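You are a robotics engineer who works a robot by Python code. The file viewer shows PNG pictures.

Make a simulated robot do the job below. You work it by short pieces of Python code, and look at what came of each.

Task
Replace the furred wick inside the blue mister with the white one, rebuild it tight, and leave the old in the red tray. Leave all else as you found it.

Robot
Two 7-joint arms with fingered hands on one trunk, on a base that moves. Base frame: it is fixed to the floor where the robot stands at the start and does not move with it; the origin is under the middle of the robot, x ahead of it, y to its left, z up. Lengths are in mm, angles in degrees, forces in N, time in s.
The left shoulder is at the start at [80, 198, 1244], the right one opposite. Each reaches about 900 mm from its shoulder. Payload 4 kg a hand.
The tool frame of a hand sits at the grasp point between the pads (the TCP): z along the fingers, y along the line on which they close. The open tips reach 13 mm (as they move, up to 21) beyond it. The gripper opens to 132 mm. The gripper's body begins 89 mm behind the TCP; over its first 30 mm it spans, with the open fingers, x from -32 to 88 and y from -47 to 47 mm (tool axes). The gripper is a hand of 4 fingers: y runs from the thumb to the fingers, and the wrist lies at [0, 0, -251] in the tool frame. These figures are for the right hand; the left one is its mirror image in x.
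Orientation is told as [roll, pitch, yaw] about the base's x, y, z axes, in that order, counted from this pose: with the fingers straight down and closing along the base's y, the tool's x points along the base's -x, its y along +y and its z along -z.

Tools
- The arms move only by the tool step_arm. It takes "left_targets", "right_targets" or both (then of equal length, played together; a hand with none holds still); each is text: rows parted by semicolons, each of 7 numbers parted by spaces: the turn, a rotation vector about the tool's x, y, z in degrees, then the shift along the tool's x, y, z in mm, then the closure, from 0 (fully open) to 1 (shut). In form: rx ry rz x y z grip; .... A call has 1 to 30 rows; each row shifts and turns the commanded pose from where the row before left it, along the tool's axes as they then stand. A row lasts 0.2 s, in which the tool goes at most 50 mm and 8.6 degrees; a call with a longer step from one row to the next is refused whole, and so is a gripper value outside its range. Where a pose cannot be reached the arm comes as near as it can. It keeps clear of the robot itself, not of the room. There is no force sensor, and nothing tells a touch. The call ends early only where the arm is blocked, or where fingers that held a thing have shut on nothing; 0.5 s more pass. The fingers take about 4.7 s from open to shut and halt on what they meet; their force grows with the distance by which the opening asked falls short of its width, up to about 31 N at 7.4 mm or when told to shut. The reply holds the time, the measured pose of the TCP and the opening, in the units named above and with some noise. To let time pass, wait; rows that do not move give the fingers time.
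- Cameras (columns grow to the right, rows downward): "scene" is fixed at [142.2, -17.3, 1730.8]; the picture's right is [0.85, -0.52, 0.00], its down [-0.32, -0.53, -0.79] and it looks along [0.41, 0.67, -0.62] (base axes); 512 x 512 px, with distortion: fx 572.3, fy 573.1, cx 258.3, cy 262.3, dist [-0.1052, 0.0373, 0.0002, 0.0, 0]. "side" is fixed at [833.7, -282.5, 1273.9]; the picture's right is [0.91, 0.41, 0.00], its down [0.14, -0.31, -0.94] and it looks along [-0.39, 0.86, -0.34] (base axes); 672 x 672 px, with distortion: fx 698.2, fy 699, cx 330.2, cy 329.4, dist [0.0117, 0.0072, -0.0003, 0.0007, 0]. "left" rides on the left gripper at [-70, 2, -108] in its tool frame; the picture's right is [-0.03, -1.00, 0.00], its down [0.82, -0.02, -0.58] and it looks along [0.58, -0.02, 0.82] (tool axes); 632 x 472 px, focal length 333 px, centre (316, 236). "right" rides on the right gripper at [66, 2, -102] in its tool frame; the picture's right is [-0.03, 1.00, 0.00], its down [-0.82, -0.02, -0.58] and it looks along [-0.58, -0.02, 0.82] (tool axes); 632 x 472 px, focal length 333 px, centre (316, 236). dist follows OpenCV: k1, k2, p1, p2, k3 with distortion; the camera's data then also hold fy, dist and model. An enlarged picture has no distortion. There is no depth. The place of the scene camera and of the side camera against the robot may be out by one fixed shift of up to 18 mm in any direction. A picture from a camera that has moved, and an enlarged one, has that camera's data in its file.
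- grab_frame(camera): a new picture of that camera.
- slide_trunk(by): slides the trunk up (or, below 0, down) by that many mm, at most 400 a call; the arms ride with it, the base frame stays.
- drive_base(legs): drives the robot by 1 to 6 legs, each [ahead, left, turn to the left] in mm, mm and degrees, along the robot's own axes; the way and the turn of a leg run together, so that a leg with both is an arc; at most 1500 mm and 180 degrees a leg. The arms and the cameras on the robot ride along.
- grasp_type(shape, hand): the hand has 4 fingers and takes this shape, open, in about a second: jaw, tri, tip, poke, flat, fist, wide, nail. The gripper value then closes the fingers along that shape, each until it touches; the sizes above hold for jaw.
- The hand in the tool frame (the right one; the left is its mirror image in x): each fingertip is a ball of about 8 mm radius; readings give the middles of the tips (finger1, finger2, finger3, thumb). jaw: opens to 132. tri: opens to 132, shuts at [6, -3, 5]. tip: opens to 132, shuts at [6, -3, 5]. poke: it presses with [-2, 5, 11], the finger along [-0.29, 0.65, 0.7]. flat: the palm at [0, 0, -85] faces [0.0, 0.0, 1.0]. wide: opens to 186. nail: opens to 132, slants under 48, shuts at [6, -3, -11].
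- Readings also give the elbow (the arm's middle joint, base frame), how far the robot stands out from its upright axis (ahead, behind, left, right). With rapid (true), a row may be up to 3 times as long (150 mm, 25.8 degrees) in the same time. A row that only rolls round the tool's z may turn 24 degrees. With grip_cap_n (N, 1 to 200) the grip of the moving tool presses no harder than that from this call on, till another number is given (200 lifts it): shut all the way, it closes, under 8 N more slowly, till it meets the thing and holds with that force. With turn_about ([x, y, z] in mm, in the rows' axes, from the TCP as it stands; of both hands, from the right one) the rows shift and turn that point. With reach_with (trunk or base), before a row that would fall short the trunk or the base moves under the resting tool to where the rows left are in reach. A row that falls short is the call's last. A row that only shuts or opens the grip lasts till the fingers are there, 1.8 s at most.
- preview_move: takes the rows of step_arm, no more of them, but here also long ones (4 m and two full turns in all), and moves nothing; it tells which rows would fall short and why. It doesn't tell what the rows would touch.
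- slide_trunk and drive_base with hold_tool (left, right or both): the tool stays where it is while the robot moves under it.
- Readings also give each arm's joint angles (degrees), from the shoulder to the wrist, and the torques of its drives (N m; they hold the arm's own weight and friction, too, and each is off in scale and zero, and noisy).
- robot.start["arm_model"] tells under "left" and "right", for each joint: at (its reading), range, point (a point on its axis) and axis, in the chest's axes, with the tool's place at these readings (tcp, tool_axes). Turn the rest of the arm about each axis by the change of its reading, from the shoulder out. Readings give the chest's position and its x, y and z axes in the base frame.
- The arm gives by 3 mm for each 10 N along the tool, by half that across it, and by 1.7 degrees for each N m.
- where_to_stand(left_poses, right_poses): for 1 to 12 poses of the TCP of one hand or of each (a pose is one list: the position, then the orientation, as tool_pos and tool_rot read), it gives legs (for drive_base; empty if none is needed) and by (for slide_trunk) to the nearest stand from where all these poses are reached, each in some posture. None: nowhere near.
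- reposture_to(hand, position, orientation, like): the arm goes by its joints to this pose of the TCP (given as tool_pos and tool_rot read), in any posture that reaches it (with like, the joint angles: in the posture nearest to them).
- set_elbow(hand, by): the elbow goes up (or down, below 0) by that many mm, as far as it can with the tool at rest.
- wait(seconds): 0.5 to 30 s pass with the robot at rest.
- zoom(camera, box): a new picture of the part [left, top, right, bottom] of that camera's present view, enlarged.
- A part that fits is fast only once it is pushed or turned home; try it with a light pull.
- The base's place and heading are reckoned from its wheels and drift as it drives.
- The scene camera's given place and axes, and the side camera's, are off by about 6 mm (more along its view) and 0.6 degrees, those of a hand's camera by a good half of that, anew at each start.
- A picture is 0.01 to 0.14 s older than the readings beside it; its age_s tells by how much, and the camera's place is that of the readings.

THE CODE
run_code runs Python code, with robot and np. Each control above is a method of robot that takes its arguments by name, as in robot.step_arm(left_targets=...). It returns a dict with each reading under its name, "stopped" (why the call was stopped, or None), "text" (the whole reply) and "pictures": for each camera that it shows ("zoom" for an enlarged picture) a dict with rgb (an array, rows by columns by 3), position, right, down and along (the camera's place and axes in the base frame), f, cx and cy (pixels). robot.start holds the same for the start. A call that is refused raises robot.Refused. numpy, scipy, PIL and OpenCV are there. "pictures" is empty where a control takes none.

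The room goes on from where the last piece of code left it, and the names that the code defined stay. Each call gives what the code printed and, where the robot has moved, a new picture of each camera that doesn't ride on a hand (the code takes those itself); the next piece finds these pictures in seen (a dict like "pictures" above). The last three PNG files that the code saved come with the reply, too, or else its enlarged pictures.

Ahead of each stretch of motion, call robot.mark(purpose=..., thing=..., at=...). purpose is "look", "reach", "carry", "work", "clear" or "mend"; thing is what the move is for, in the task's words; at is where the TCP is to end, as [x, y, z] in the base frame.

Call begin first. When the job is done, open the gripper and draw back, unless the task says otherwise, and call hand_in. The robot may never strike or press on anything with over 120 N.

Request:
begin()

```text
The code runs in /workdir/runs/start0.
clock: 0.0
left_tool_pos: [442.4, 460.6, 979.9]
left_tool_rot: [0.1, 0.0, 0.0]
left_grip_width: 131.6
left_shape: jaw
left_fingertips: [[-18.1, 74.1, 5.5], [17.6, 74.0, 4.1], [18.4, -74.3, 5.0], [-17.3, -73.7, 4.8]]
left_joint angles: [36.1, -2.7, 95.5, 25.4, 105.8, 163.9, 159.7]
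left_joint torques: [-0.53, 11.64, 12.35, 5.74, 0.03, 0.01, 0.03]
left_elbow: [206.3, 294.3, 1120.7]
right_tool_pos: [457.3, 48.3, 980.9]
right_tool_rot: [0.0, 0.1, 0.0]
right_grip_width: 131.6
right_shape: jaw
right_fingertips: [[17.9, 74.9, 5.0], [-17.6, 73.7, 5.2], [-18.3, -73.4, 4.9], [17.5, -74.5, 4.6]]
right_joint angles: [-33.2, -1.5, 94.4, 25.2, 105.7, 163.9, 49.0]
right_joint torques: [-0.17, 14.36, 8.85, 7.84, -0.11, -0.17, -0.23]
right_elbow: [214.9, -110.0, 1124.0]
trunk travel left (down, up): [-654.0, 186.0]
robot x, y, heading: [1.1, -0.3, -0.1]
stands out: [536.0, 275.0, 544.0, 290.0]
chest position: [2.4, 2.1, 1244.4]
chest axes: [[1.0, 0.0, -0.0021], [0.0, 1.0, -0.0014], [0.0021, 0.0014, 1.0]]
at 0 s; pictures: scene, side
```

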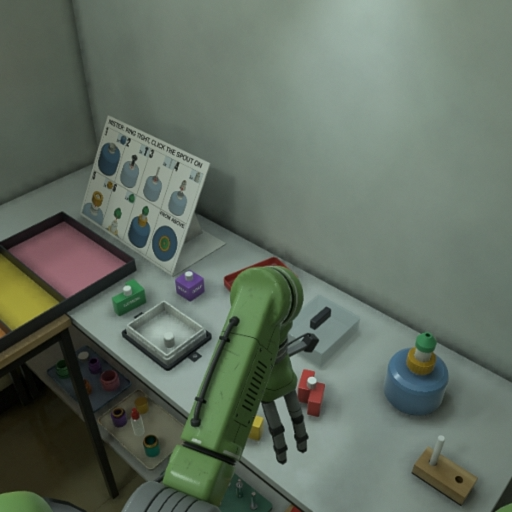

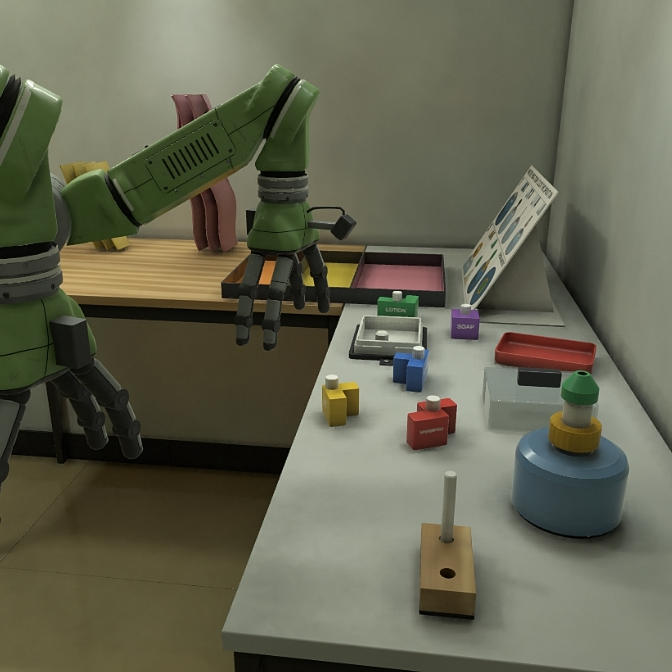

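```python
from PIL import Image
def save(p,name):
    Image.fromarray(np.asarray(p['rgb']).astype(np.uint8)).save(name)
def zoom(cam,box,name):
    r=robot.zoom(camera=cam,box=box); p=r['pictures']['zoom']; save(p,name); return p
z1=zoom('scene',[70,110,220,280],'card.png')
z2=zoom('side',[490,355,660,545],'mister_side.png')
z3=zoom('scene',[365,320,465,420],'mister_scene.png')
print({k:v for k,v in z1.items() if k!='rgb'}, z1['rgb'].shape)
print(robot.start.keys()); print(robot.start['arm_model'])
```

```text
{'position': array([ 142.2,  -17.3, 1730.8]), 'right': array([ 0.8541, -0.5202,  0.    ]), 'down': array([-0.3208, -0.5267, -0.7872]), 'along': array([ 0.4095,  0.6723, -0.6167]), 'f': 1695.3, 'cx': 596.8, 'cy': 458.9, 'age_s': 0.099} (512, 512, 3)
dict_keys(['stopped', 'text', 'clock', 'left_tool_pos', 'left_tool_rot', 'left_grip_width', 'left_shape', 'left_fingertips', 'left_joint angles', 'left_joint torques', 'left_elbow', 'right_tool_pos', 'right_tool_rot', 'right_grip_width', 'right_shape', 'right_fingertips', 'right_joint angles', 'right_joint torques', 'right_elbow', 'trunk travel left (down, up)', 'robot x, y, heading', 'stands out', 'chest position', 'chest axes', 'pictures', 'arm_model'])
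{'left': {'at': [36.09, -2.72, 95.51, 25.37, 105.8, 163.93, 159.69], 'range': [[-107.0, 107.0], [-66.0, 124.0], [-26.0, 95.0], [2.0, 147.0], [-164.0, 164.0], [-164.0, 164.0], [-172.0, 172.0]], 'point': [[77.2, 195.7, 100.6], [77.4, 195.8, 0.6], [71.3, 191.4, -167.2], [205.4, 289.1, -122.6], [288.6, 349.8, -108.1], [436.3, 457.4, -9.7], [436.5, 457.6, -79.7]], 'axis': [[-0.0021, -0.0014, 1.0], [0.5891, -0.8081, 0.0001], [0.5891, -0.8081, 0.0001], [0.5891, -0.8081, 0.0001], [-0.7114, -0.5187, -0.4741], [-0.814, -0.3016, 0.4965], [-0.0038, -0.002, 1.0]], 'slides': [False, False, False, False, False, False, False], 'tcp': [437.2, 457.9, -261.0], 'tool_axes': [[-1.0, 0.0, -0.0038], [0.0, 1.0, 0.002], [0.0038, 0.002, -1.0]]}, 'right': {'at': [-33.25, -1.46, 94.42, 25.17, 105.75, 163.93, 49.01], 'range': [[-107.0, 107.0], [-66.0, 124.0], [-26.0, 95.0], [2.0, 147.0], [-164.0, 164.0], [-164.0, 164.0], [-172.0, 172.0]], 'point': [[77.2, -199.3, 100.1], [77.4, -199.2, 0.0], [74.2, -201.3, -167.9], [212.8, -110.5, -122.8], [299.0, -54.0, -108.3], [451.8, 46.2, -10.0], [452.1, 46.4, -80.0]], 'axis': [[0.0021, 0.0014, -1.0], [0.5483, -0.8363, 0.0], [0.5483, -0.8363, 0.0], [0.5483, -0.8363, 0.0], [0.7366, 0.4829, 0.4736], [0.5697, 0.6545, -0.4971], [0.0032, 0.0018, -1.0]], 'slides': [False, False, False, False, False, False, False], 'tcp': [452.6, 46.7, -261.4], 'tool_axes': [[-1.0, 0.0001, -0.0032], [0.0001, 1.0, 0.0018], [0.0032, 0.0018, -1.0]]}}
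at 0 s; pictures: card.png, mister_side.png, mister_scene.png
```

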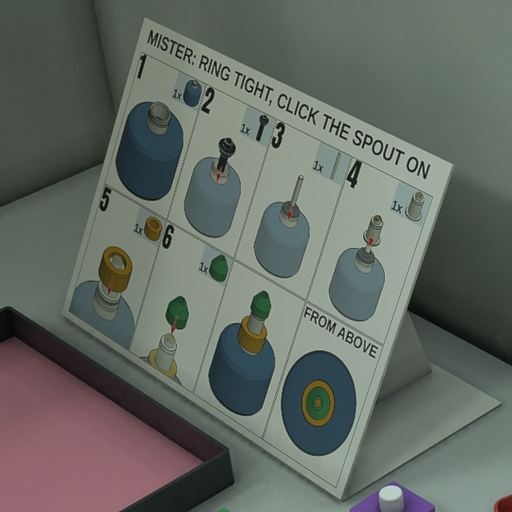

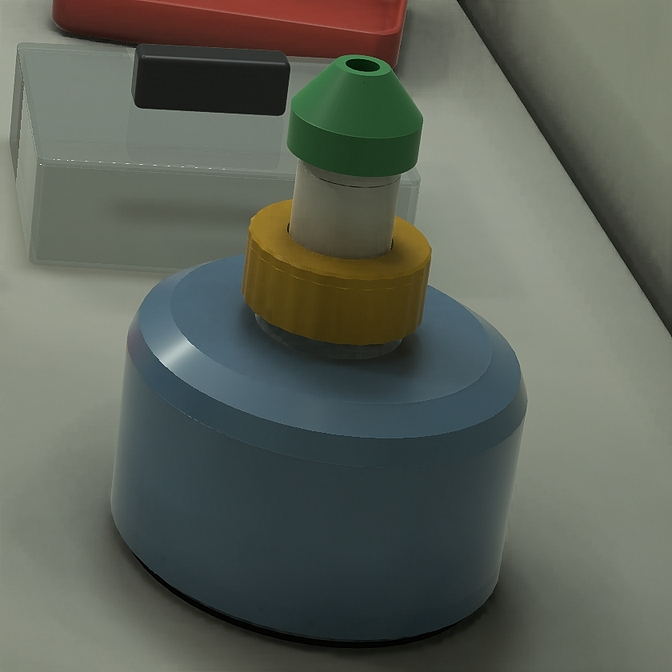

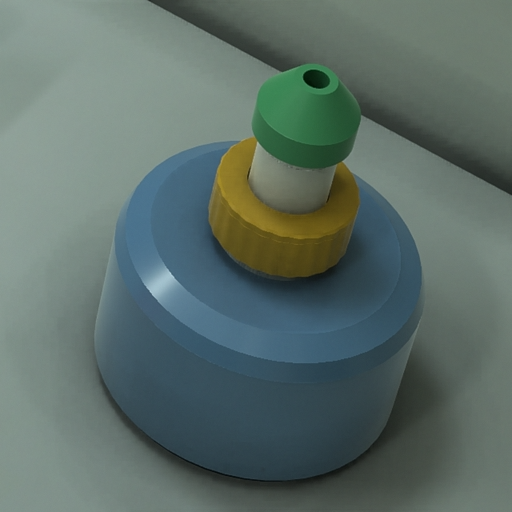

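```python
def zoomup(cam,box,name,s=2):
    p=zoom(cam,box,name)
    im=Image.open(name); im.resize((im.width*s,im.height*s),Image.LANCZOS).save(name); return p
a=zoomup('scene',[92,122,162,192],'c1.png')
b=zoomup('scene',[135,150,205,220],'c2.png')
c=zoomup('scene',[78,175,158,255],'c3.png')
```

```text
at 0 s; pictures: c1.png, c2.png, c3.png
```

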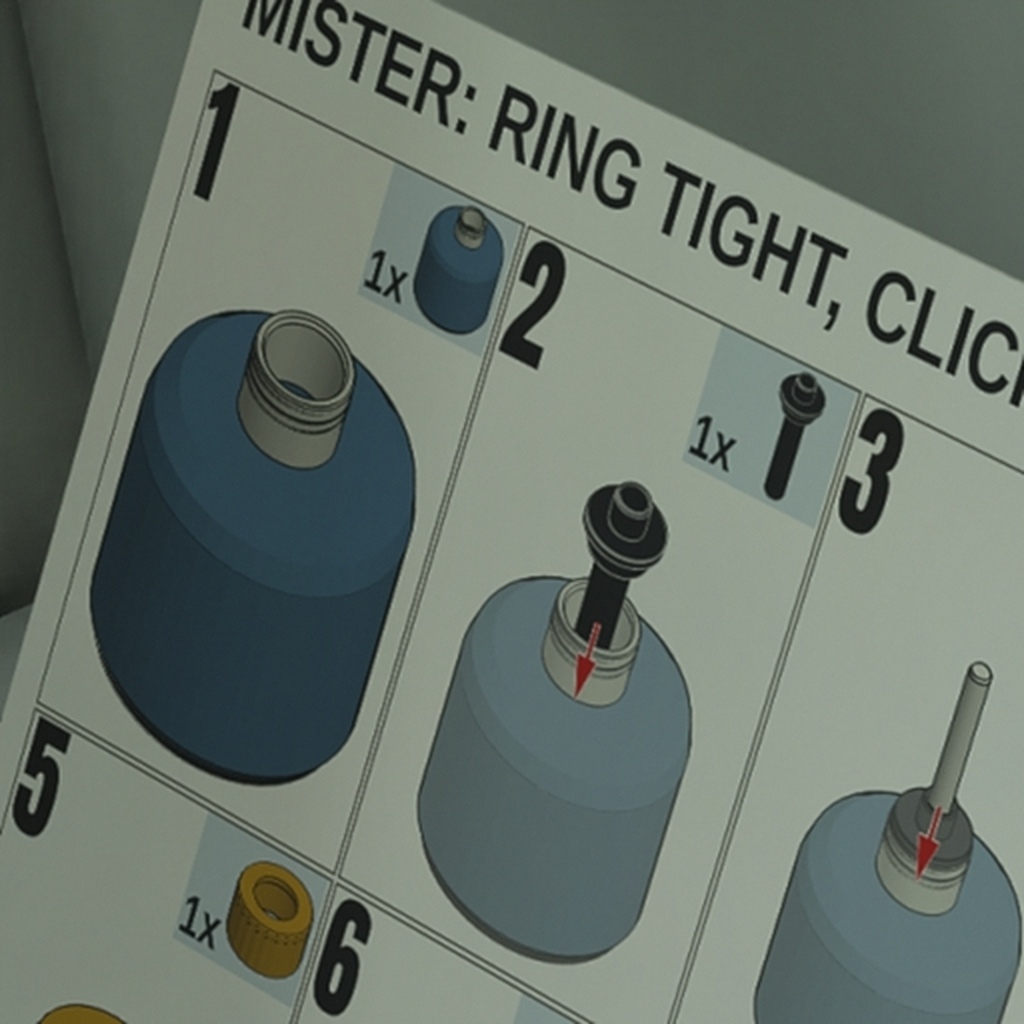

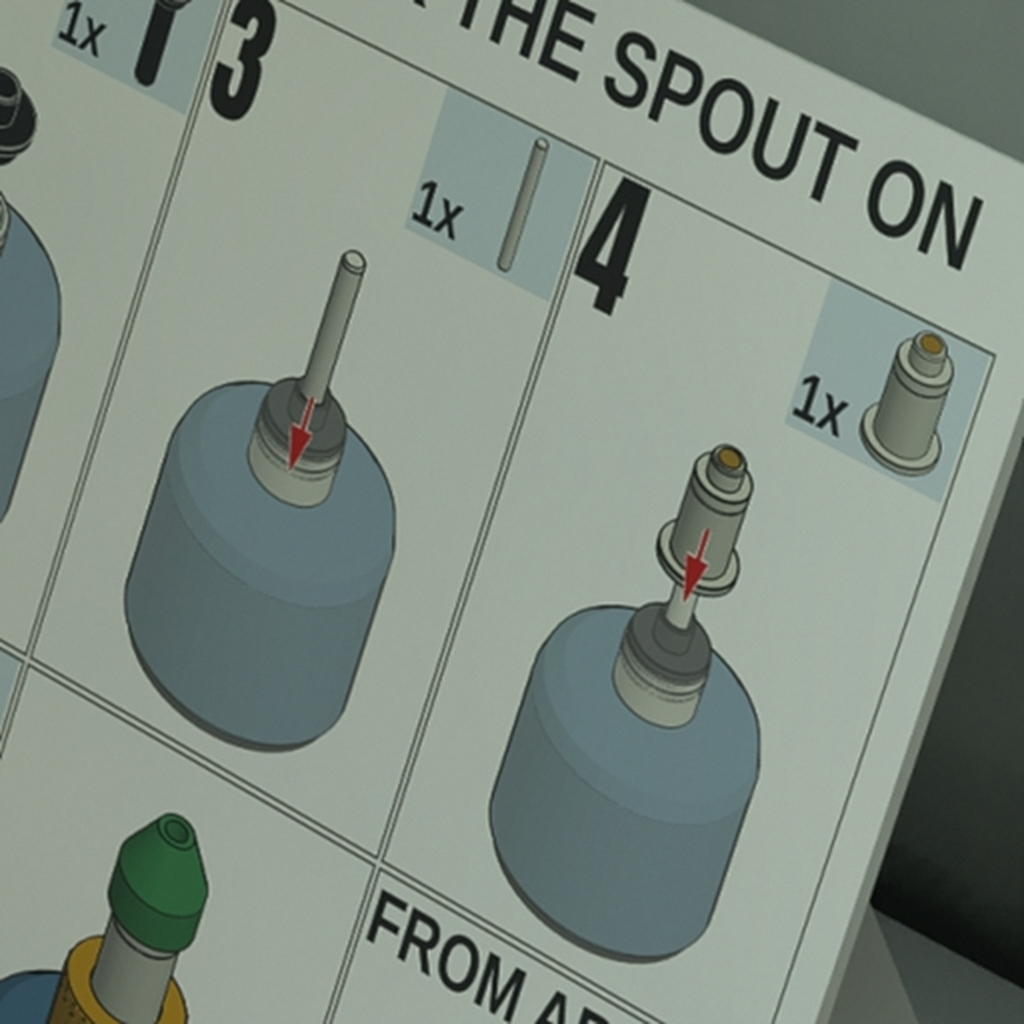

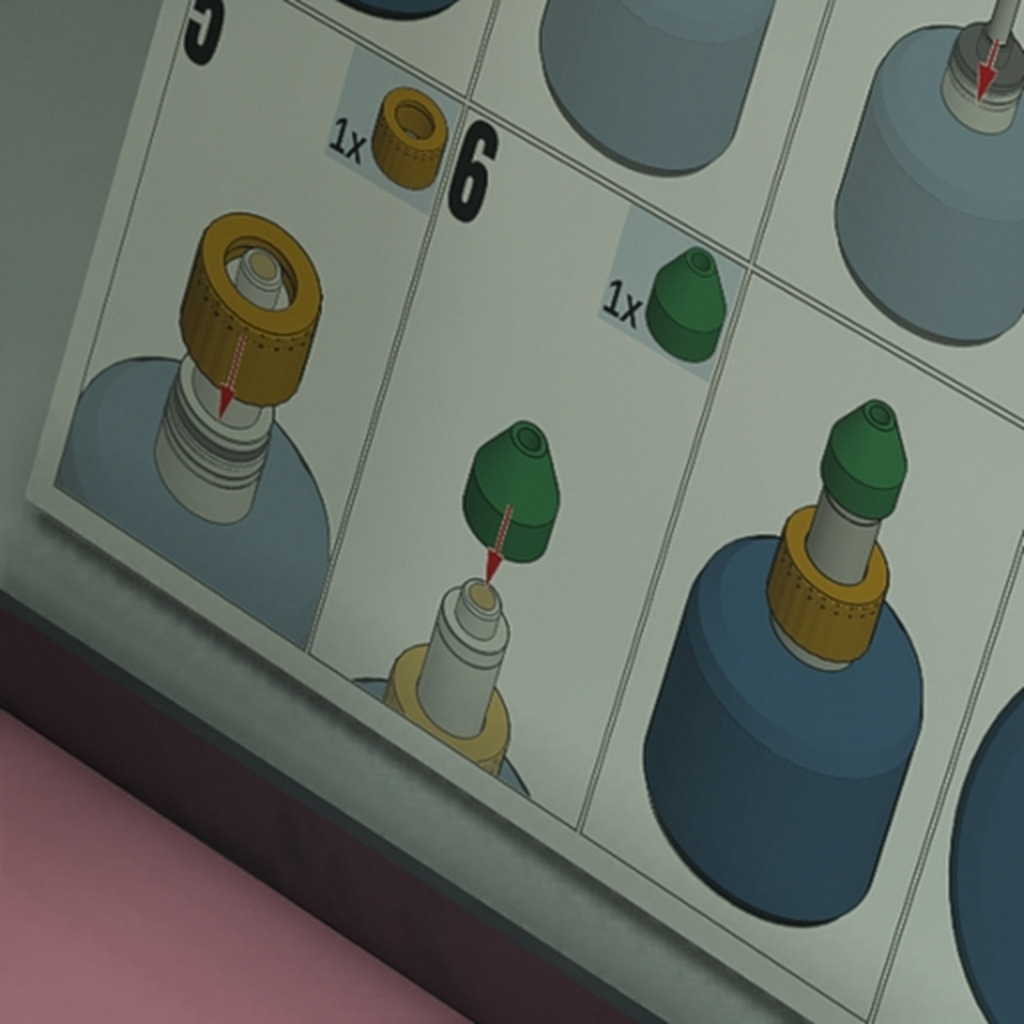

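```python
z4=zoom('side',[370,460,530,620],'blk_side.png')
z5=zoom('side',[470,310,620,460],'cover_side.png')
z6=zoom('scene',[400,420,490,510],'blk_scene.png')
```

```text
at 0 s; pictures: blk_side.png, cover_side.png, blk_scene.png
```

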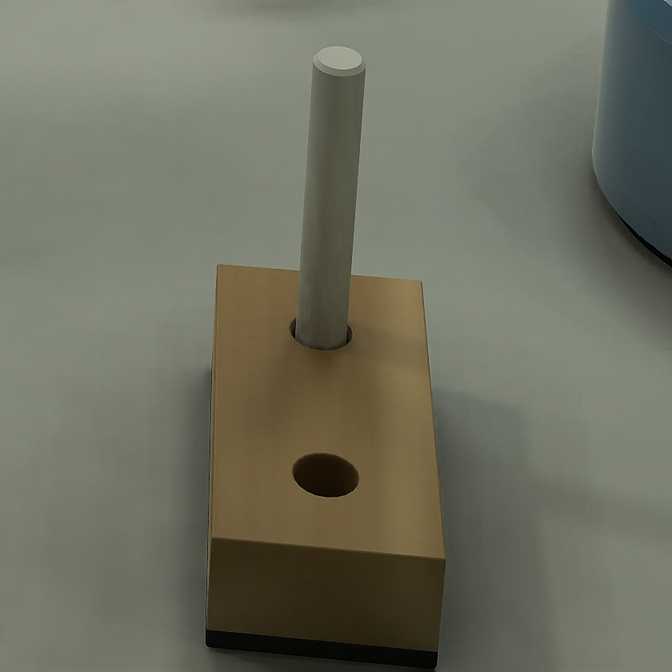

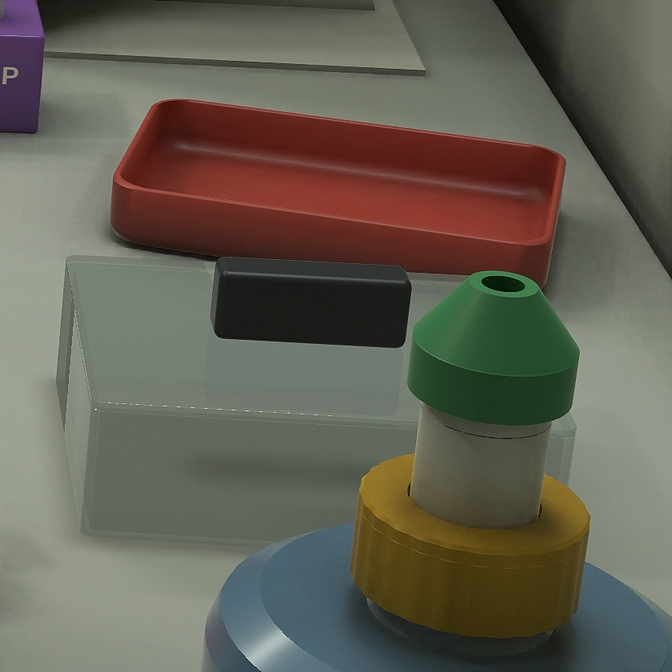

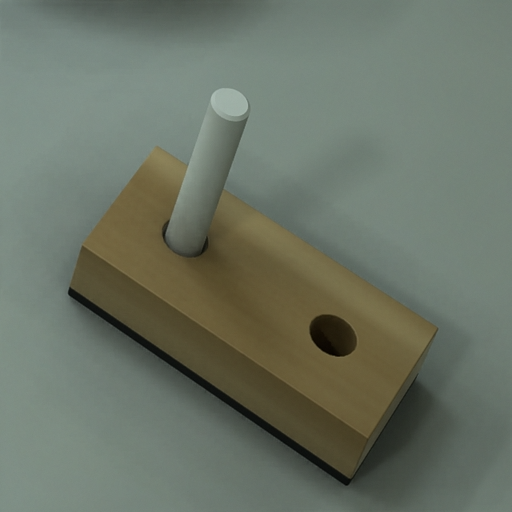

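```python
def grab(cam,name=None):
    r=robot.grab_frame(camera=cam); p=r['pictures'][cam]; 
    if name: save(p,name)
    return p
pl=grab('left','l.png'); pr=grab('right','r.png')
z7=zoom('scene',[280,280,380,380],'cover_scene.png')
for p in (pl,pr,robot.start['pictures']['scene'],robot.start['pictures']['side']): print({k:v for k,v in p.items() if k!='rgb'})
```

```text
{'position': array([ 510.9,  461.7, 1086.9]), 'right': array([ 0.0253, -0.9997,  0.002 ]), 'down': array([-0.8159, -0.0195,  0.578 ]), 'along': array([-0.5778, -0.0163, -0.816 ]), 'f': 333.0, 'cx': 316.0, 'cy': 236.0, 'age_s': 0.087}
{'position': array([ 389.6,   50.8, 1083.8]), 'right': array([ 0.026 ,  0.9997, -0.0014]), 'down': array([ 0.8168, -0.0206,  0.5766]), 'along': array([ 0.5764, -0.0161, -0.817 ]), 'f': 333.0, 'cx': 316.0, 'cy': 236.0, 'age_s': 0.1}
{'position': array([ 142.2,  -17.3, 1730.8]), 'right': array([ 0.8541, -0.5202,  0.    ]), 'down': array([-0.3208, -0.5267, -0.7872]), 'along': array([ 0.4095,  0.6723, -0.6167]), 'f': 572.3, 'cx': 258.3, 'cy': 262.3, 'fy': 573.1, 'dist': array([-0.1052,  0.0373,  0.0002,  0.    ,  0.    ]), 'model': 'radial', 'age_s': 0.099}
{'position': array([ 833.7, -282.5, 1273.9]), 'right': array([0.9115, 0.4114, 0.    ]), 'down': array([ 0.1392, -0.3084, -0.941 ]), 'along': array([-0.3871,  0.8577, -0.3384]), 'f': 698.2, 'cx': 330.2, 'cy': 329.4, 'fy': 699.0, 'dist': array([ 0.0117,  0.0072, -0.0003,  0.0007,  0.    ]), 'model': 'radial', 'age_s': 0.1}
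at 0 s; pictures: l.png, r.png, cover_scene.png
```

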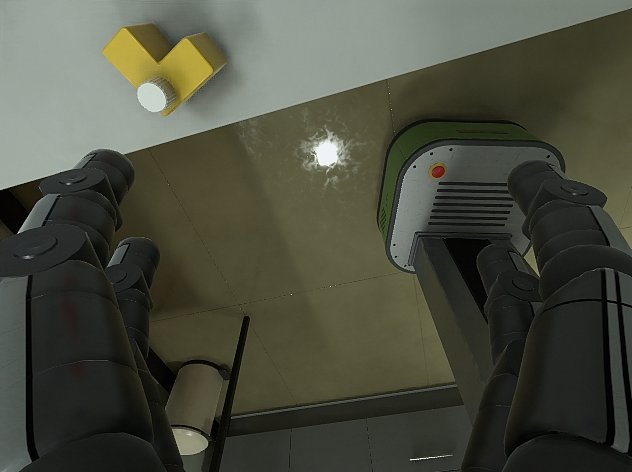

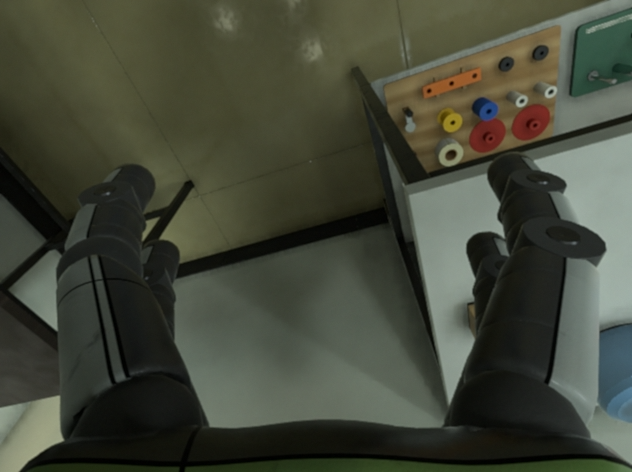

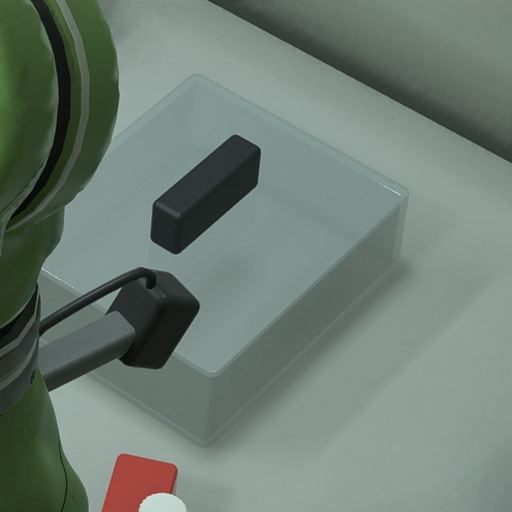

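```python
import cv2
from scipy.spatial.transform import Rotation as Rot
from scipy.optimize import least_squares
np.set_printoptions(precision=2,suppress=True,linewidth=160)
def ray(p,u,v):
    fx=p['f']; fy=p.get('fy',fx)
    if p.get('dist') is not None:
        K=np.array([[fx,0,p['cx']],[0,fy,p['cy']],[0,0,1]])
        x,y=cv2.undistortPoints(np.array([[[u,v]]],float),K,np.array(p['dist'],float))[0,0]
    else: x=(u-p['cx'])/fx; y=(v-p['cy'])/fy
    d=np.array(p['right'])*x+np.array(p['down'])*y+np.array(p['along'])
    return np.array(p['position'],float), d/np.linalg.norm(d)
def proj(p,X):
    X=np.atleast_2d(X)-np.array(p['position'])
    x=X@p['right']/(X@p['along']); y=X@p['down']/(X@p['along'])
    if p.get('dist') is not None:
        k1,k2,p1,p2,k3=p['dist']; r2=x*x+y*y; s=1+k1*r2+k2*r2*r2+k3*r2**3
        x,y=x*s+2*p1*x*y+p2*(r2+2*x*x), y*s+p1*(r2+2*y*y)+2*p2*x*y
    return np.stack([x*p['f']+p['cx'],y*p.get('fy',p['f'])+p['cy']],1)
def tri(*obs):
    A=np.zeros((3,3));b=np.zeros(3);R=[ray(*o) for o in obs]
    for o,d in R:
        M=np.eye(3)-np.outer(d,d);A+=M;b+=M@o
    X=np.linalg.solve(A,b)
    return X,[round(float(np.linalg.norm(np.cross(X-o,d))),2) for o,d in R]
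def onz(p,u,v,z):
    o,d=ray(p,u,v); return o+d*(z-o[2])/d[2]
S0=robot.start['pictures']['scene'];D0=robot.start['pictures']['side']
print('spout top',tri((z2,363,64),(z3,317,78)))
print('wick top',tri((z4,339.5,57),(z6,230,102)))
print('hole2',tri((z4,325.5,475),(z6,333,335)))
print('hole1',tri((z4,321,331),(z6,185,237)))
for n,a_,b_ in [('far-left',(217,264),(157,146)),('nearleft',(211,538),(368,438)),('nearright',(446,559),(439,329)),('farleft',(217,264),(82,246)),('farright',(422,281),(157,146)),('nearleft bottom',(206,646),(348,486))]:
    print(n,tri((z4,*a_),(z6,*b_)))
print('cover corner',tri((z5,94,408),(z7,214,376)),tri((z5,82,535),(z7,205,446)))
```

```text
spout top (array([796.73, 453.35, 978.1 ]), [0.43, 0.43])
wick top (array([698.03, 301.81, 914.92]), [0.38, 0.38])
hole2 (array([713.07, 252.03, 840.25]), [0.84, 0.84])
hole1 (array([698.29, 301.61, 840.38]), [0.72, 0.72])
far-left (array([682.91, 307.36, 864.98]), [18.07, 18.07])
nearleft (array([696.06, 222.08, 840.23]), [0.9, 0.9])
nearright (array([743.61, 236.14, 840.21]), [0.64, 0.64])
farleft (array([667.58, 316.87, 840.31]), [0.49, 0.49])
farright (array([715.36, 331.36, 840.04]), [0.6, 0.6])
nearleft bottom (array([696.31, 221.9 , 811.54]), [0.94, 0.94])
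cover corner (array([676.31, 606.53, 854.61]), [0.72, 0.72]) (array([676.13, 607.67, 810.57]), [1.24, 1.24])
at 0 s; pictures: none, as the robot has not moved
```

```python
ZT=811
def ortho(p,z,x0=400,x1=1050,y0=50,y1=1050,s=1.0):
    xs=np.arange(x1,x0,-s); ys=np.arange(y1,y0,-s)
    XX,YY=np.meshgrid(xs,ys,indexing='ij')
    P=np.stack([XX.ravel(),YY.ravel(),np.full(XX.size,z)],1)
    uv=proj(p,P).astype(np.float32).reshape(XX.shape+(2,))
    im=cv2.remap(np.asarray(p['rgb']).astype(np.uint8),uv[...,0],uv[...,1],cv2.INTER_CUBIC)
    for x in range(x0//100*100,x1,100):
        r=int((x1-x)/s); cv2.line(im,(0,r),(im.shape[1],r),(255,255,0),1); cv2.putText(im,str(x),(2,r-2),0,0.4,(255,255,255))
    for y in range(y0//100*100,y1,100):
        c=int((y1-y)/s); cv2.line(im,(c,0),(c,im.shape[0]),(255,255,0),1); cv2.putText(im,str(y),(c+2,12),0,0.4,(255,255,255))
    return im
Image.fromarray(ortho(D0,ZT)).save('o1.png'); Image.fromarray(ortho(S0,ZT)).save('o2.png')
for n,uv in [('corner',(224,631)),('front',(343,305)),('side',(672,659)),('back',(672,452)),('back2',(548,265))]: print(n,onz(D0,*uv,ZT))
for uv in [(160,100),(565,152),(548,245),(113,183)]: print('tray',onz(z5,*uv,ZT+22))
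```

```text
corner [543.82 129.89 811.  ]
front [ 265.22 1044.6   811.  ]
side [905.49 260.05 811.  ]
back [908.63 642.04 811.  ]
back2 [ 620.27 1581.17  811.  ]
tray [630.25 953.35 833.  ]
tray [787.08 958.62 833.  ]
tray [789.53 855.79 833.  ]
tray [632.07 852.26 833.  ]
at 0 s; pictures: o1.png, o2.png
```

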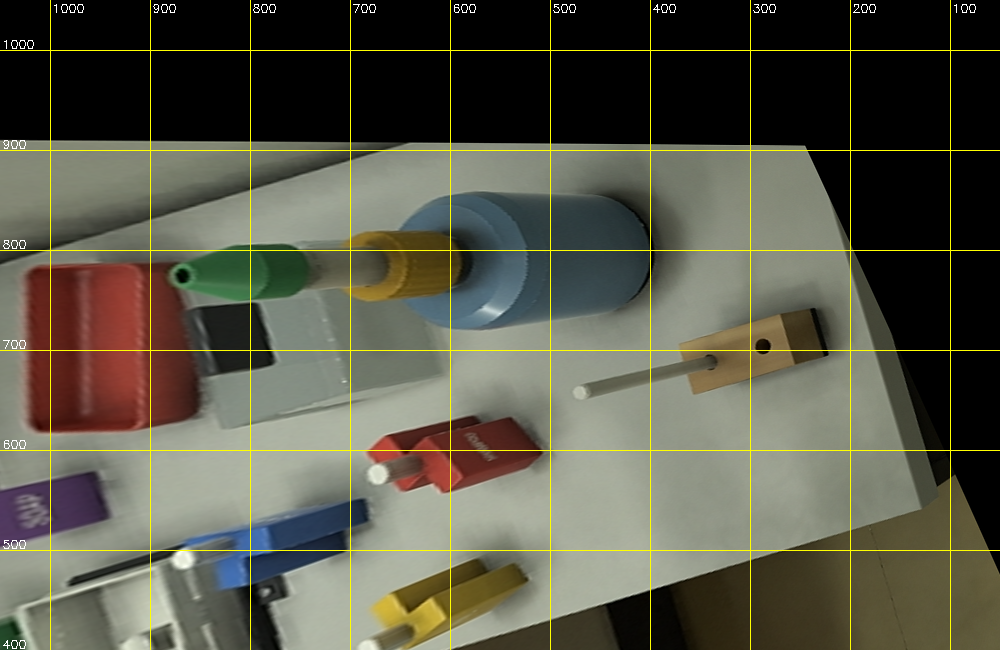

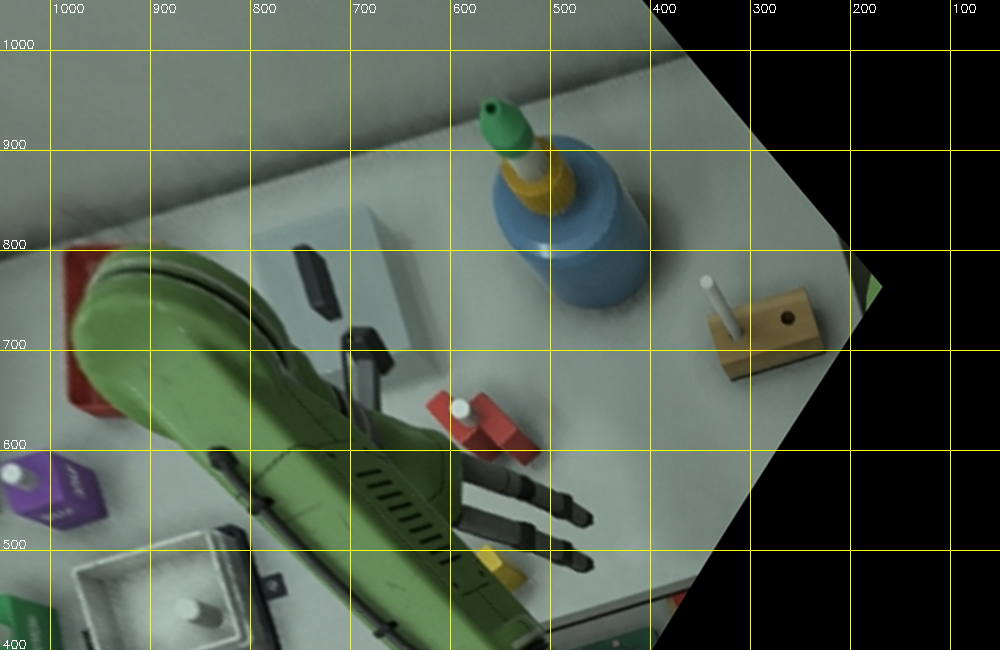

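```python
M=np.array([796.7,453.4])
def sil(p,u,v,c):
    o,d=ray(p,u,v); t=np.dot(c-o[:2],d[:2])/np.dot(d[:2],d[:2]); X=o+t*d
    n=np.array([d[1],-d[0]]);n/=np.linalg.norm(n)
    return round(float(np.dot(X[:2]-c,n)),1),round(float(X[2]),1)
def front(p,u,v,c,r):
    o,d=ray(p,u,v); a=d[:2]@d[:2]; b=2*(o[:2]-c)@d[:2]; cc=(o[:2]-c)@(o[:2]-c)-r*r
    t=(-b-np.sqrt(b*b-4*a*cc))/(2*a); return round(float((o+t*d)[2]),1)
for n,uv in [('spL',(288,135)),('spR',(421,147)),('chL',(293,205)),('chR',(396,212)),('rL',(245,265)),('rR',(429,282)),('tL',(117,450)),('tR',(513,490))]: print(n,sil(z2,*uv,M))
for n,uv,r in [('sp top',(354,138),19.7),('sp bot',(351,176),19.7),('ring top',(337,281),27.7),('ring bot',(331,344),27.7),('tank sh',(320,465),63),('tank bot',(300,636),63),('tank top',(323,416),50)]: print(n,front(z2,*uv,M,r))
W=np.array([698.1,301.7])
for uv in [(311,100),(364,104),(298,310),(349,314),(290,329),(352,335)]: print(sil(z4,*uv,W))
def circ(p,items,name,s=1):
    im=np.ascontiguousarray(np.asarray(p['rgb']).astype(np.uint8))
    if s!=1: im=cv2.resize(im,None,fx=s,fy=s,interpolation=cv2.INTER_CUBIC)
    a=np.linspace(0,2*np.pi,90)
    for c,z,r in items:
        P=np.stack([c[0]+r*np.cos(a),c[1]+r*np.sin(a),np.full(len(a),z)],1)
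        for u,v in (proj(p,P)+0.5)*s-0.5: cv2.circle(im,(int(round(u)),int(round(v))),0,(255,0,255),-1)
    Image.fromarray(im).save(name)
it=[(M,978.1,8.5),(M,961,19.7),(M,948,19.7),(M,918,27.7),(M,895,27.7),(M,875,63),(M,814,63)]
circ(z2,it,'f1.png'); circ(z3,it,'f2.png')
```

```text
spL (-19.0, 951.2)
spR (19.1, 953.8)
chL (-15.0, 928.0)
chR (14.7, 931.1)
rL (-27.0, 905.2)
rR (26.8, 909.8)
tL (-59.8, 832.9)
tR (59.4, 845.8)
sp top 961.8
sp bot 949.5
ring top 918.4
ring bot 897.1
tank sh 876.0
tank bot 816.8
tank top 884.9
(-6.1, 902.6)
(5.9, 903.0)
(-6.1, 844.8)
(5.9, 845.4)
(-7.6, 839.2)
(7.0, 839.6)
at 0 s; pictures: f1.png, f2.png
```

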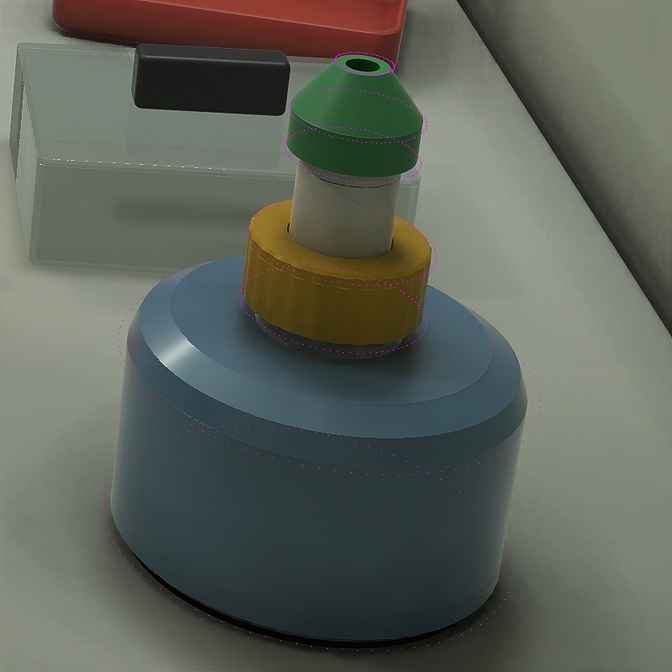

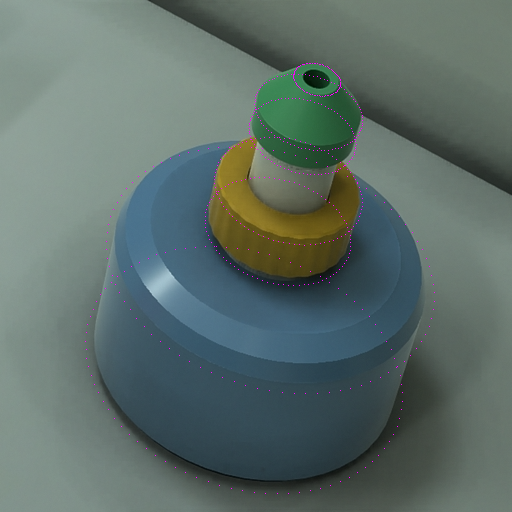

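```python
h1=zoom('side',[220,190,380,360],'h1.png')
h2=zoom('side',[0,300,200,540],'h2.png')
h3=zoom('scene',[235,370,335,470],'h3.png')
AM=robot.start['arm_model']
def fk_chest(hand,q,allpts=False):
    m=AM[hand]; R=np.eye(3); t=np.zeros(3); pts=[]
    for i in range(7):
        a=np.array(m['axis'][i]);a/=np.linalg.norm(a);p=np.array(m['point'][i])
        pts.append(R@p+t)
        Ri=Rot.from_rotvec(a*np.radians(q[i]-m['at'][i])).as_matrix()
        t=R@(p-Ri@p)+t; R=R@Ri
    P=R@np.array(m['tcp'])+t; A=R@np.array(m['tool_axes']).T
    return (P,A,np.array(pts)) if allpts else (P,A)
R0=np.diag([-1.,1,-1])
def rpy2R(r): return Rot.from_euler('xyz',r,degrees=True).as_matrix()@R0
def R2rpy(R): return Rot.from_matrix(R@R0.T).as_euler('xyz',degrees=True)
for z in (0,200,300):
    print(z,[onz(pl,*uv,z)[:2] for uv in [(378,220),(392,140),(440,120),(520,125),(388,255),(410,160),(450,140),(540,145)]])
print(robot.where_to_stand(right_poses=[[797,453,907,0,0,0],[797,453,1060,0,0,0],[698,302,905,0,0,0],[620,300,820,0,0,0]],left_poses=[[797,453,845,0,55,180]]))
```

```text
0 [array([-177.13,  202.03]), array([138.18, 197.4 ]), array([207.09,  53.53]), array([ 197.67, -209.61]), array([-348.64,  137.31]), array([ 69.82, 124.34]), array([142.92,   4.55]), array([ 133.38, -302.05])]
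200 [array([-50.52, 249.81]), array([206.76, 246.03]), array([262.99, 128.64]), array([255.3 , -86.08]), array([-190.47,  197.  ]), array([150.99, 186.42]), array([210.63,  88.67]), array([ 202.85, -161.52])]
300 [array([ 12.78, 273.7 ]), array([241.05, 270.35]), array([290.94, 166.19]), array([284.12, -24.32]), array([-111.39,  226.85]), array([191.57, 217.46]), array([244.49, 130.73]), array([237.58, -91.25])]
{'stopped': None, 'text': 'legs: [[150.0, 450.0, 0.0], [0.0, 0.0, 15.0]]\nby: 0.0', 'legs': [[150.0, 450.0, 0.0], [0.0, 0.0, 15.0]], 'by': 0.0, 'pictures': {}}
at 0 s; pictures: scene, side, h1.png, h2.png, h3.png
```

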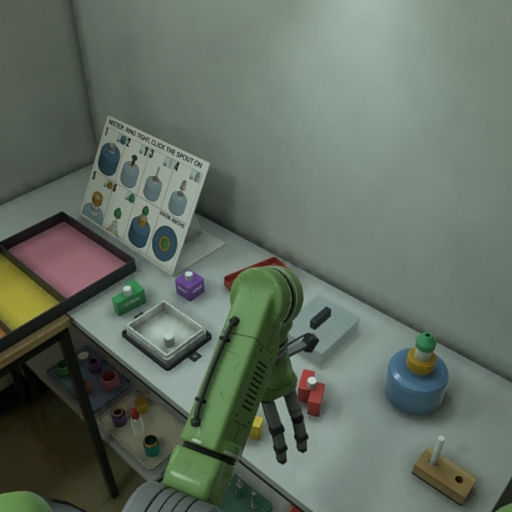

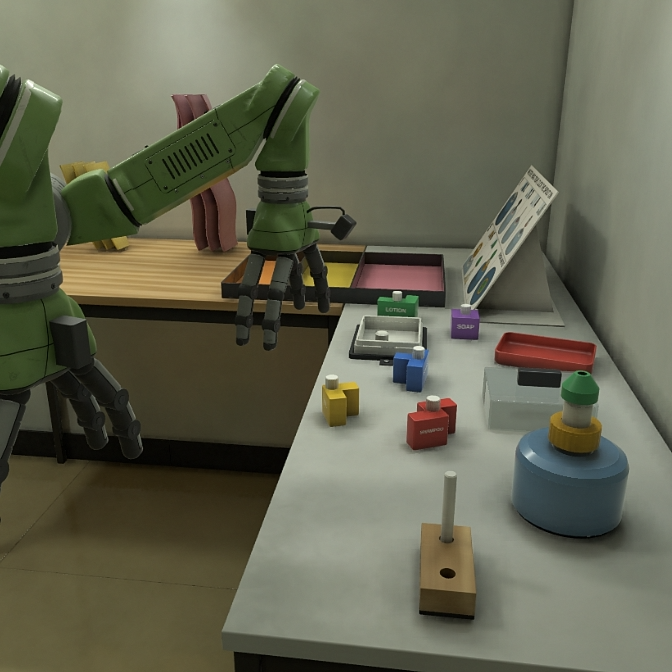

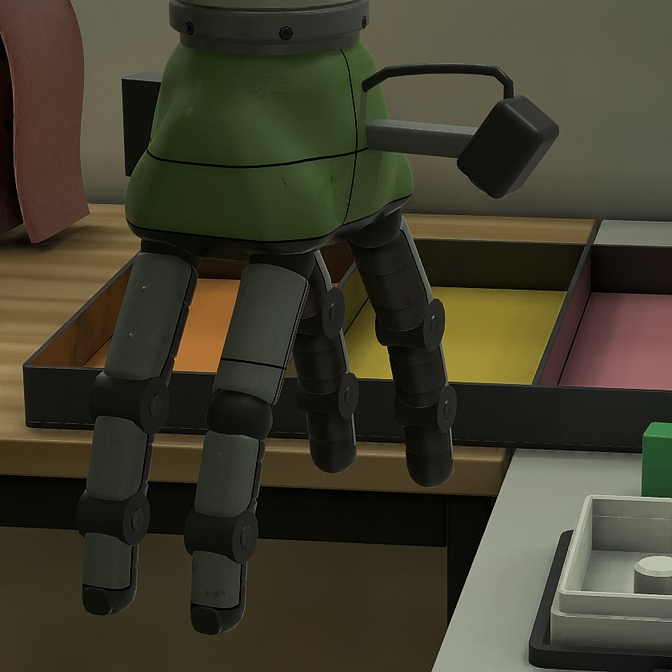

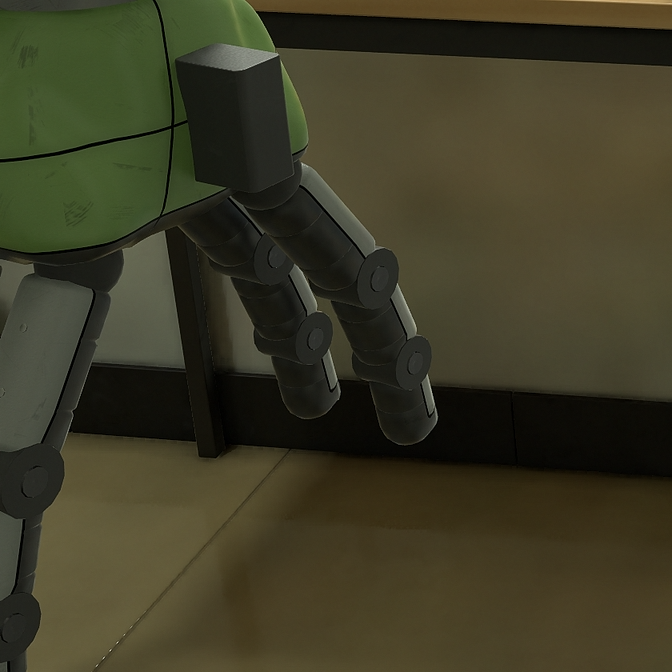

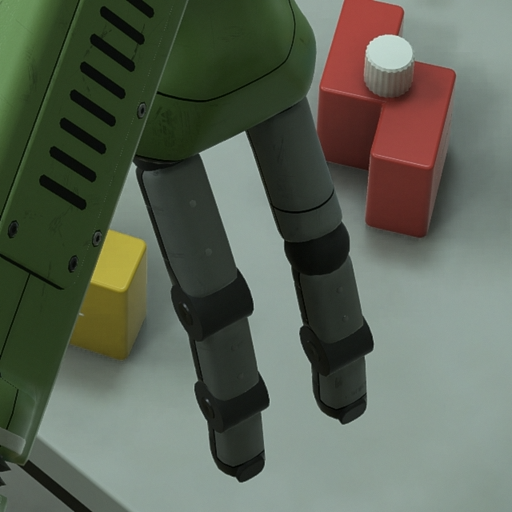

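```python
def chestT(x,y,h,z): return np.array([x,y,z]),Rot.from_euler('z',h,degrees=True).as_matrix()
def rodr(a,t):
    K=np.array([[0,-a[2],a[1]],[a[2],0,-a[0]],[-a[1],a[0],0]]); return np.eye(3)+np.sin(t)*K+(1-np.cos(t))*K@K
_AM={h:dict(ax=np.array(AM[h]['axis'])/np.linalg.norm(AM[h]['axis'],axis=1)[:,None],pt=np.array(AM[h]['point']),at=np.array(AM[h]['at']),rg=np.array(AM[h]['range']),tcp=np.array(AM[h]['tcp']),ta=np.array(AM[h]['tool_axes']).T) for h in AM}
def fkJ(hand,q):
    m=_AM[hand]; R=np.eye(3); t=np.zeros(3); pts=[];axs=[]
    for i in range(7):
        a=m['ax'][i];p=m['pt'][i]; pts.append(R@p+t);axs.append(R@a)
        Ri=rodr(a,np.radians(q[i]-m['at'][i])); t=R@(p-Ri@p)+t; R=R@Ri
    P=R@m['tcp']+t; A=R@m['ta']; pts=np.array(pts);axs=np.array(axs)
    J=np.vstack([np.cross(axs,P-pts).T,200*axs.T])
    return P,A,J,pts
def ik(hand,P,A,ch,q0,it=120,center=0.02):
    c,Rc=ch; Pt=Rc.T@(np.array(P)-c); At=Rc.T@A; q=np.array(q0,float); rg=_AM[hand]['rg']; mid=rg.mean(1); hw=(rg[:,1]-rg[:,0])/2
    for k in range(it):
        p,a,J,pts=fkJ(hand,q)
        e=np.r_[Pt-p,200*Rot.from_matrix(At@a.T).as_rotvec()]
        u=(q-mid)/hw; w=np.clip(1-u**6,0.02,1); Jw=J*w
        Ji=Jw.T@np.linalg.inv(J@Jw.T+25*np.eye(6))
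        dq=Ji@e
        if k<it-15: dq+=(np.eye(7)-Ji@J)@(-center*5*u**5)
        dq=np.degrees(dq); dq*=min(1,12/max(abs(dq).max(),1e-9)); q=np.clip(q+dq,rg[:,0],rg[:,1])
    p,a,J,pts=fkJ(hand,q); e=np.r_[Pt-p,200*Rot.from_matrix(At@a.T).as_rotvec()]
    return q,round(float(np.linalg.norm(e)),1),pts@Rc.T+c
def Rtilt(hand,head,down):
    # fingers point along heading 'head', 'down' degrees below horizontal, camera on top
    h=np.radians(head);d=np.radians(down)
    z=np.array([np.cos(h)*np.cos(d),np.sin(h)*np.cos(d),-np.sin(d)]); up=np.array([np.cos(h)*np.sin(d),np.sin(h)*np.sin(d),np.cos(d)])
    x=-up if hand=='left' else up
    return np.stack([x,np.cross(z,x),z],1)
nT=np.array([0.9566,0.2914]);tT=np.array([-0.2914,0.9566]);C0=np.array([543.8,129.9])
def T(d,a): return C0+nT*d+tT*a
def iT(p): return np.array([(p[:2]-C0)@nT,(p[:2]-C0)@tT])
print(iT(M),iT(W),iT(np.array([710,905])),iT(np.array([600,545])))
qL=np.array(AM['left']['at']);qR=np.array(AM['right']['at'])
for a_,zc in [(236,1244),(330,1244),(330,1330),(400,1330)]:
    xy=T(-310,a_); ch=chestT(*xy,17,zc); print('stand',xy,zc)
    for P in ([*M,907],[*M,1070],[*W,905],[*T(90,200),820]):
        q,e,pts=ik('right',P,rpy2R([0,0,0]),ch,qR); print(' R',np.array(P),q.round(),e,pts[3].round())
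    for hd,dn in [(-30,30),(-10,30),(-50,30)]:
        q,e,pts=ik('left',[*M,845],Rtilt('left',hd,dn),ch,qL); print(' L',hd,dn,q.round(),e,pts[3].round())
```

```text
[336.19 235.77] [197.67 119.38] [384.85 693.03] [174.72 380.71]
stand [178.48 265.32] 1244
 R [796.7 453.4 907. ] [-19.  49.  23.  32. 132. 132.  78.] 0.0 [ 551.  273. 1117.]
 R [ 796.7  453.4 1070. ] [-19.  63.  39.  11. 120. 148.  66.] 0.0 [ 558.  279. 1237.]
 R [698.1 301.7 905. ] [-11. -11.  87.  35. 121. 146.  59.] 0.0 [ 436.  163. 1076.]
 R [571.61 347.45 820.  ] [-27. -31.  78.  61. 127. 138.  81.] 0.0 [ 354.  139. 1012.]
 L -30 30 [ -2.  25. -12. 100. 164.  91. 172.] 208.0 [332. 512. 936.]
 L -10 30 [-11.  18. -12. 105. 164.  73. 172.] 245.3 [303. 487. 923.]
 L -50 30 [  3.  31. -12.  91. 164. 103. 172.] 211.7 [358. 535. 952.]
stand [151.09 355.24] 1244
 R [796.7 453.4 907. ] [-10.  38.  40.  28. 131. 134.  68.] 0.0 [ 527.  314. 1112.]
 R [ 796.7  453.4 1070. ] [-10.  54.  53.   8. 116. 152.  54.] 0.0 [ 537.  319. 1228.]
 R [698.1 301.7 905. ] [  2. -13.  88.  37. 120. 148.  46.] 0.0 [ 413.  223. 1073.]
 R [571.61 347.45 820.  ] [-12. -39.  79.  69. 126. 140.  65.] 0.0 [ 309.  202. 1007.]
 L -30 30 [-14.  28. -12.  94. 164.  82. 172.] 224.1 [330. 573. 946.]
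 L -10 30 [-24.  22. -12.  98. 164.  61. 172.] 281.9 [294. 551. 929.]
 L -50 30 [ -8.  34. -12.  86. 164.  95. 172.] 215.5 [358. 595. 965.]
stand [151.09 355.24] 1330
 R [796.7 453.4 907. ] [-10.  43.  10.  48. 136. 126.  73.] 0.0 [ 525.  312. 1137.]
 R [ 796.7  453.4 1070. ] [-10.  42.  51.  17. 125. 142.  62.] 0.0 [ 531.  316. 1252.]
 R [698.1 301.7 905. ] [  2. -13.  73.  45. 131. 133.  57.] 0.0 [ 405.  221. 1113.]
 R [571.61 347.45 820.  ] [-12. -25.  46.  82. 133. 130.  72.] 0.0 [ 305.  200. 1034.]
 L -30 30 [-14.  28. -12.  82. 164.  70. 172.] 254.5 [ 326.  575. 1030.]
 L -10 30 [-23.  22. -12.  84. 164.  48. 172.] 307.4 [ 295.  553. 1016.]
 L -50 30 [ -8.  33. -12.  75. 164.  84. 172.] 247.2 [ 353.  596. 1047.]
stand [130.69 422.21] 1330
 R [796.7 453.4 907. ] [ -3.  39.  16.  47. 135. 127.  65.] 0.0 [ 510.  347. 1132.]
 R [ 796.7  453.4 1070. ] [ -3.  39.  55.  16. 124. 143.  54.] 0.0 [ 517.  349. 1249.]
 R [698.1 301.7 905. ] [ 11. -11.  71.  44. 132. 132.  48.] 0.0 [ 395.  269. 1115.]
 R [571.61 347.45 820.  ] [  0. -27.  47.  83. 133. 130.  59.] 0.0 [ 279.  260. 1035.]
 L -30 30 [-22.  33. -12.  73. 164.  62. 172.] 271.4 [ 333.  617. 1047.]
 L -10 30 [-30.  27. -12.  74. 164.  37. 172.] 338.4 [ 298.  597. 1028.]
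 L -50 30 [-15.  39. -12.  66. 164.  76. 172.] 256.2 [ 363.  638. 1068.]
at 0 s; pictures: none, as the robot has not moved
```

```python
rng=np.random.default_rng(0)
def iks(hand,P,A,ch,n=14):
    rg=_AM[hand]['rg'];out=[]
    for k in range(n):
        q0=rng.uniform(rg[:,0]*0.8,rg[:,1]*0.8);q0[0]=0
        q,e,pts=ik(hand,P,A,ch,q0)
        if e<1 and not any(abs(q-o[0]).max()<25 for o in out): out.append((q,pts))
    return out
xy=T(-310,300); ch=chestT(*xy,17,1270)
for hd,dn in [(-30,30),(-10,30),(-50,35),(-73,45),(10,25)]:
    for q,pts in iks('left',[*M,845],Rtilt('left',hd,dn),ch): print(hd,dn,q.round(),pts[3].round(),pts[5].round())
print('down, left')
for yaw in (0,-45,-90,45,90,180):
    for q,pts in iks('left',[710,905,900],rpy2R([0,0,yaw]),ch,8): print(yaw,q.round(),pts[3].round())
print('down, right')
for yaw in (0,-90,90,180):
    for q,pts in iks('right',[*M,907],rpy2R([0,0,yaw]),ch,8): print(yaw,q.round(),pts[3].round())
```

```text
-30 30 [ -14.   -2.   40.   55. -152.   53. -154.] [302. 544. 992.] [608. 562. 971.]
-30 30 [-14.  -7.  55.  40.  58. -49.  48.] [ 305.  544. 1018.] [608. 562. 971.]
-30 30 [-14.   9.  14.  75.  54. -58.  60.] [302. 544. 964.] [608. 562. 971.]
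-10 30 [-23. -11.  50.  53.  15. -37.  93.] [278. 526. 998.] [582. 491. 971.]
-10 30 [-23.   5.  13.  82.  17. -46.  97.] [278. 526. 955.] [582. 491. 971.]
-50 35 [ -8.  24.   7.  65.  72. -81.  48.] [361. 565. 992.] [664. 611. 989.]
-50 35 [ -8.  13.  36.  41.  72. -77.  41.] [ 363.  565. 1024.] [664. 611. 989.]
-73 45 [ -8.  45.   6.  36.  75. -99.  34.] [ 445.  578. 1074.] [ 745.  623. 1023.]
-73 45 [  -8.   43.   27.    8. -160.   90.  150.] [ 458.  579. 1124.] [ 745.  623. 1023.]
10 25 [-34.   8.   9.  79. -27. -48. 147.] [279. 505. 954.] [572. 414. 951.]
10 25 [-34. -10.  54.  42. 121.  39. -44.] [ 284.  504. 1010.] [572. 414. 951.]
10 25 [-34.  -1.  28.  66. 127.  45. -55.] [280. 505. 970.] [572. 414. 951.]
down, left
down, right
0 [-13.  41.  26.  37. 131. 133.  71.] [ 534.  300. 1114.]
0 [ -13.   39.   38.   24.   44. -126.  -15.] [ 532.  299. 1137.]
-90 [-13.  51.   0.  58. 125. 142. 155.] [ 538.  302. 1089.]
-90 [ -13.   40.   34.   29.   46. -128.   76.] [ 533.  299. 1128.]
90 [-13.  41.  26.  37. 131. 133. -19.] [ 534.  300. 1114.]
180 [ -13.   39.   45.   12.   40. -119.  161.] [ 531.  298. 1160.]
180 [ -13.   40.   31.   33.  133.  130. -107.] [ 533.  300. 1122.]
at 0 s; pictures: none, as the robot has not moved
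```

```python
st=robot.start
def pose(h,r=None):
    r=r or st; return np.array(r[h+'_tool_pos'],float),rpy2R(r[h+'_tool_rot'])
def tips(h,r=None):
    r=r or st; P,A=pose(h,r); return P+np.array(r[h+'_fingertips'])@A.T
def balls(p,pts,name,r=8,s=1):
    im=np.ascontiguousarray(np.asarray(p['rgb']).astype(np.uint8))
    for X in pts:
        u,v=proj(p,X)[0]; d=np.linalg.norm(X-p['position']); c=(X-p['position'])@p['along']/d
        cv2.circle(im,(int(u),int(v)),int(r*p['f']/d/c**1.5),(255,0,255),1)
    Image.fromarray(im).save(name)
print(tips('left')); print(tri((h1,97,600),(h3,251,468)),tri((h1,205,620),(h3,352,410)),tri((h1,240,410),(h3,317,246)))
balls(h1,tips('left'),'a.png');balls(h2,tips('right'),'b.png');balls(h3,tips('left'),'c.png')
print('shampoo cap',tri((D0,433,399),(h3,389,52)))
for uv in [(407,445),(417,449),(446,444),(456,428)]: print(iT(onz(D0,*uv,ZT)))
print('yellow',[iT(onz(D0,*uv,ZT)) for uv in [(323,415),(329,426),(346,424),(358,413)]], tri((D0,331,378),(pl,153,96)))
print('cam',tri((D0,347,225),(S0,311,342)))
```

```text
[[460.5  534.71 974.53]
 [424.8  534.61 975.93]
 [424.   386.31 974.77]
 [459.7  386.91 974.97]]
(array([422.79, 369.76, 983.65]), [0.39, 0.39]) (array([459.14, 370.28, 983.1 ]), [0.11, 0.11]) (array([ 459.07,  392.21, 1039.66]), [1.72, 1.72])
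shampoo cap (array([609.69, 550.82, 868.85]), [0.7, 0.7])
[153.21 356.82]
[166.63 347.75]
[205.13 366.34]
[220.3 414.3]
yellow [array([ 29.28, 430.09]), array([ 42.41, 397.24]), array([ 65.63, 406.36]), array([ 79.42, 443.11])] (array([457.38, 560.32, 867.54]), [2.56, 2.56])
cam (array([ 521.47,  452.89, 1113.06]), [1.99, 1.99])
at 0 s; pictures: a.png, b.png, c.png
```

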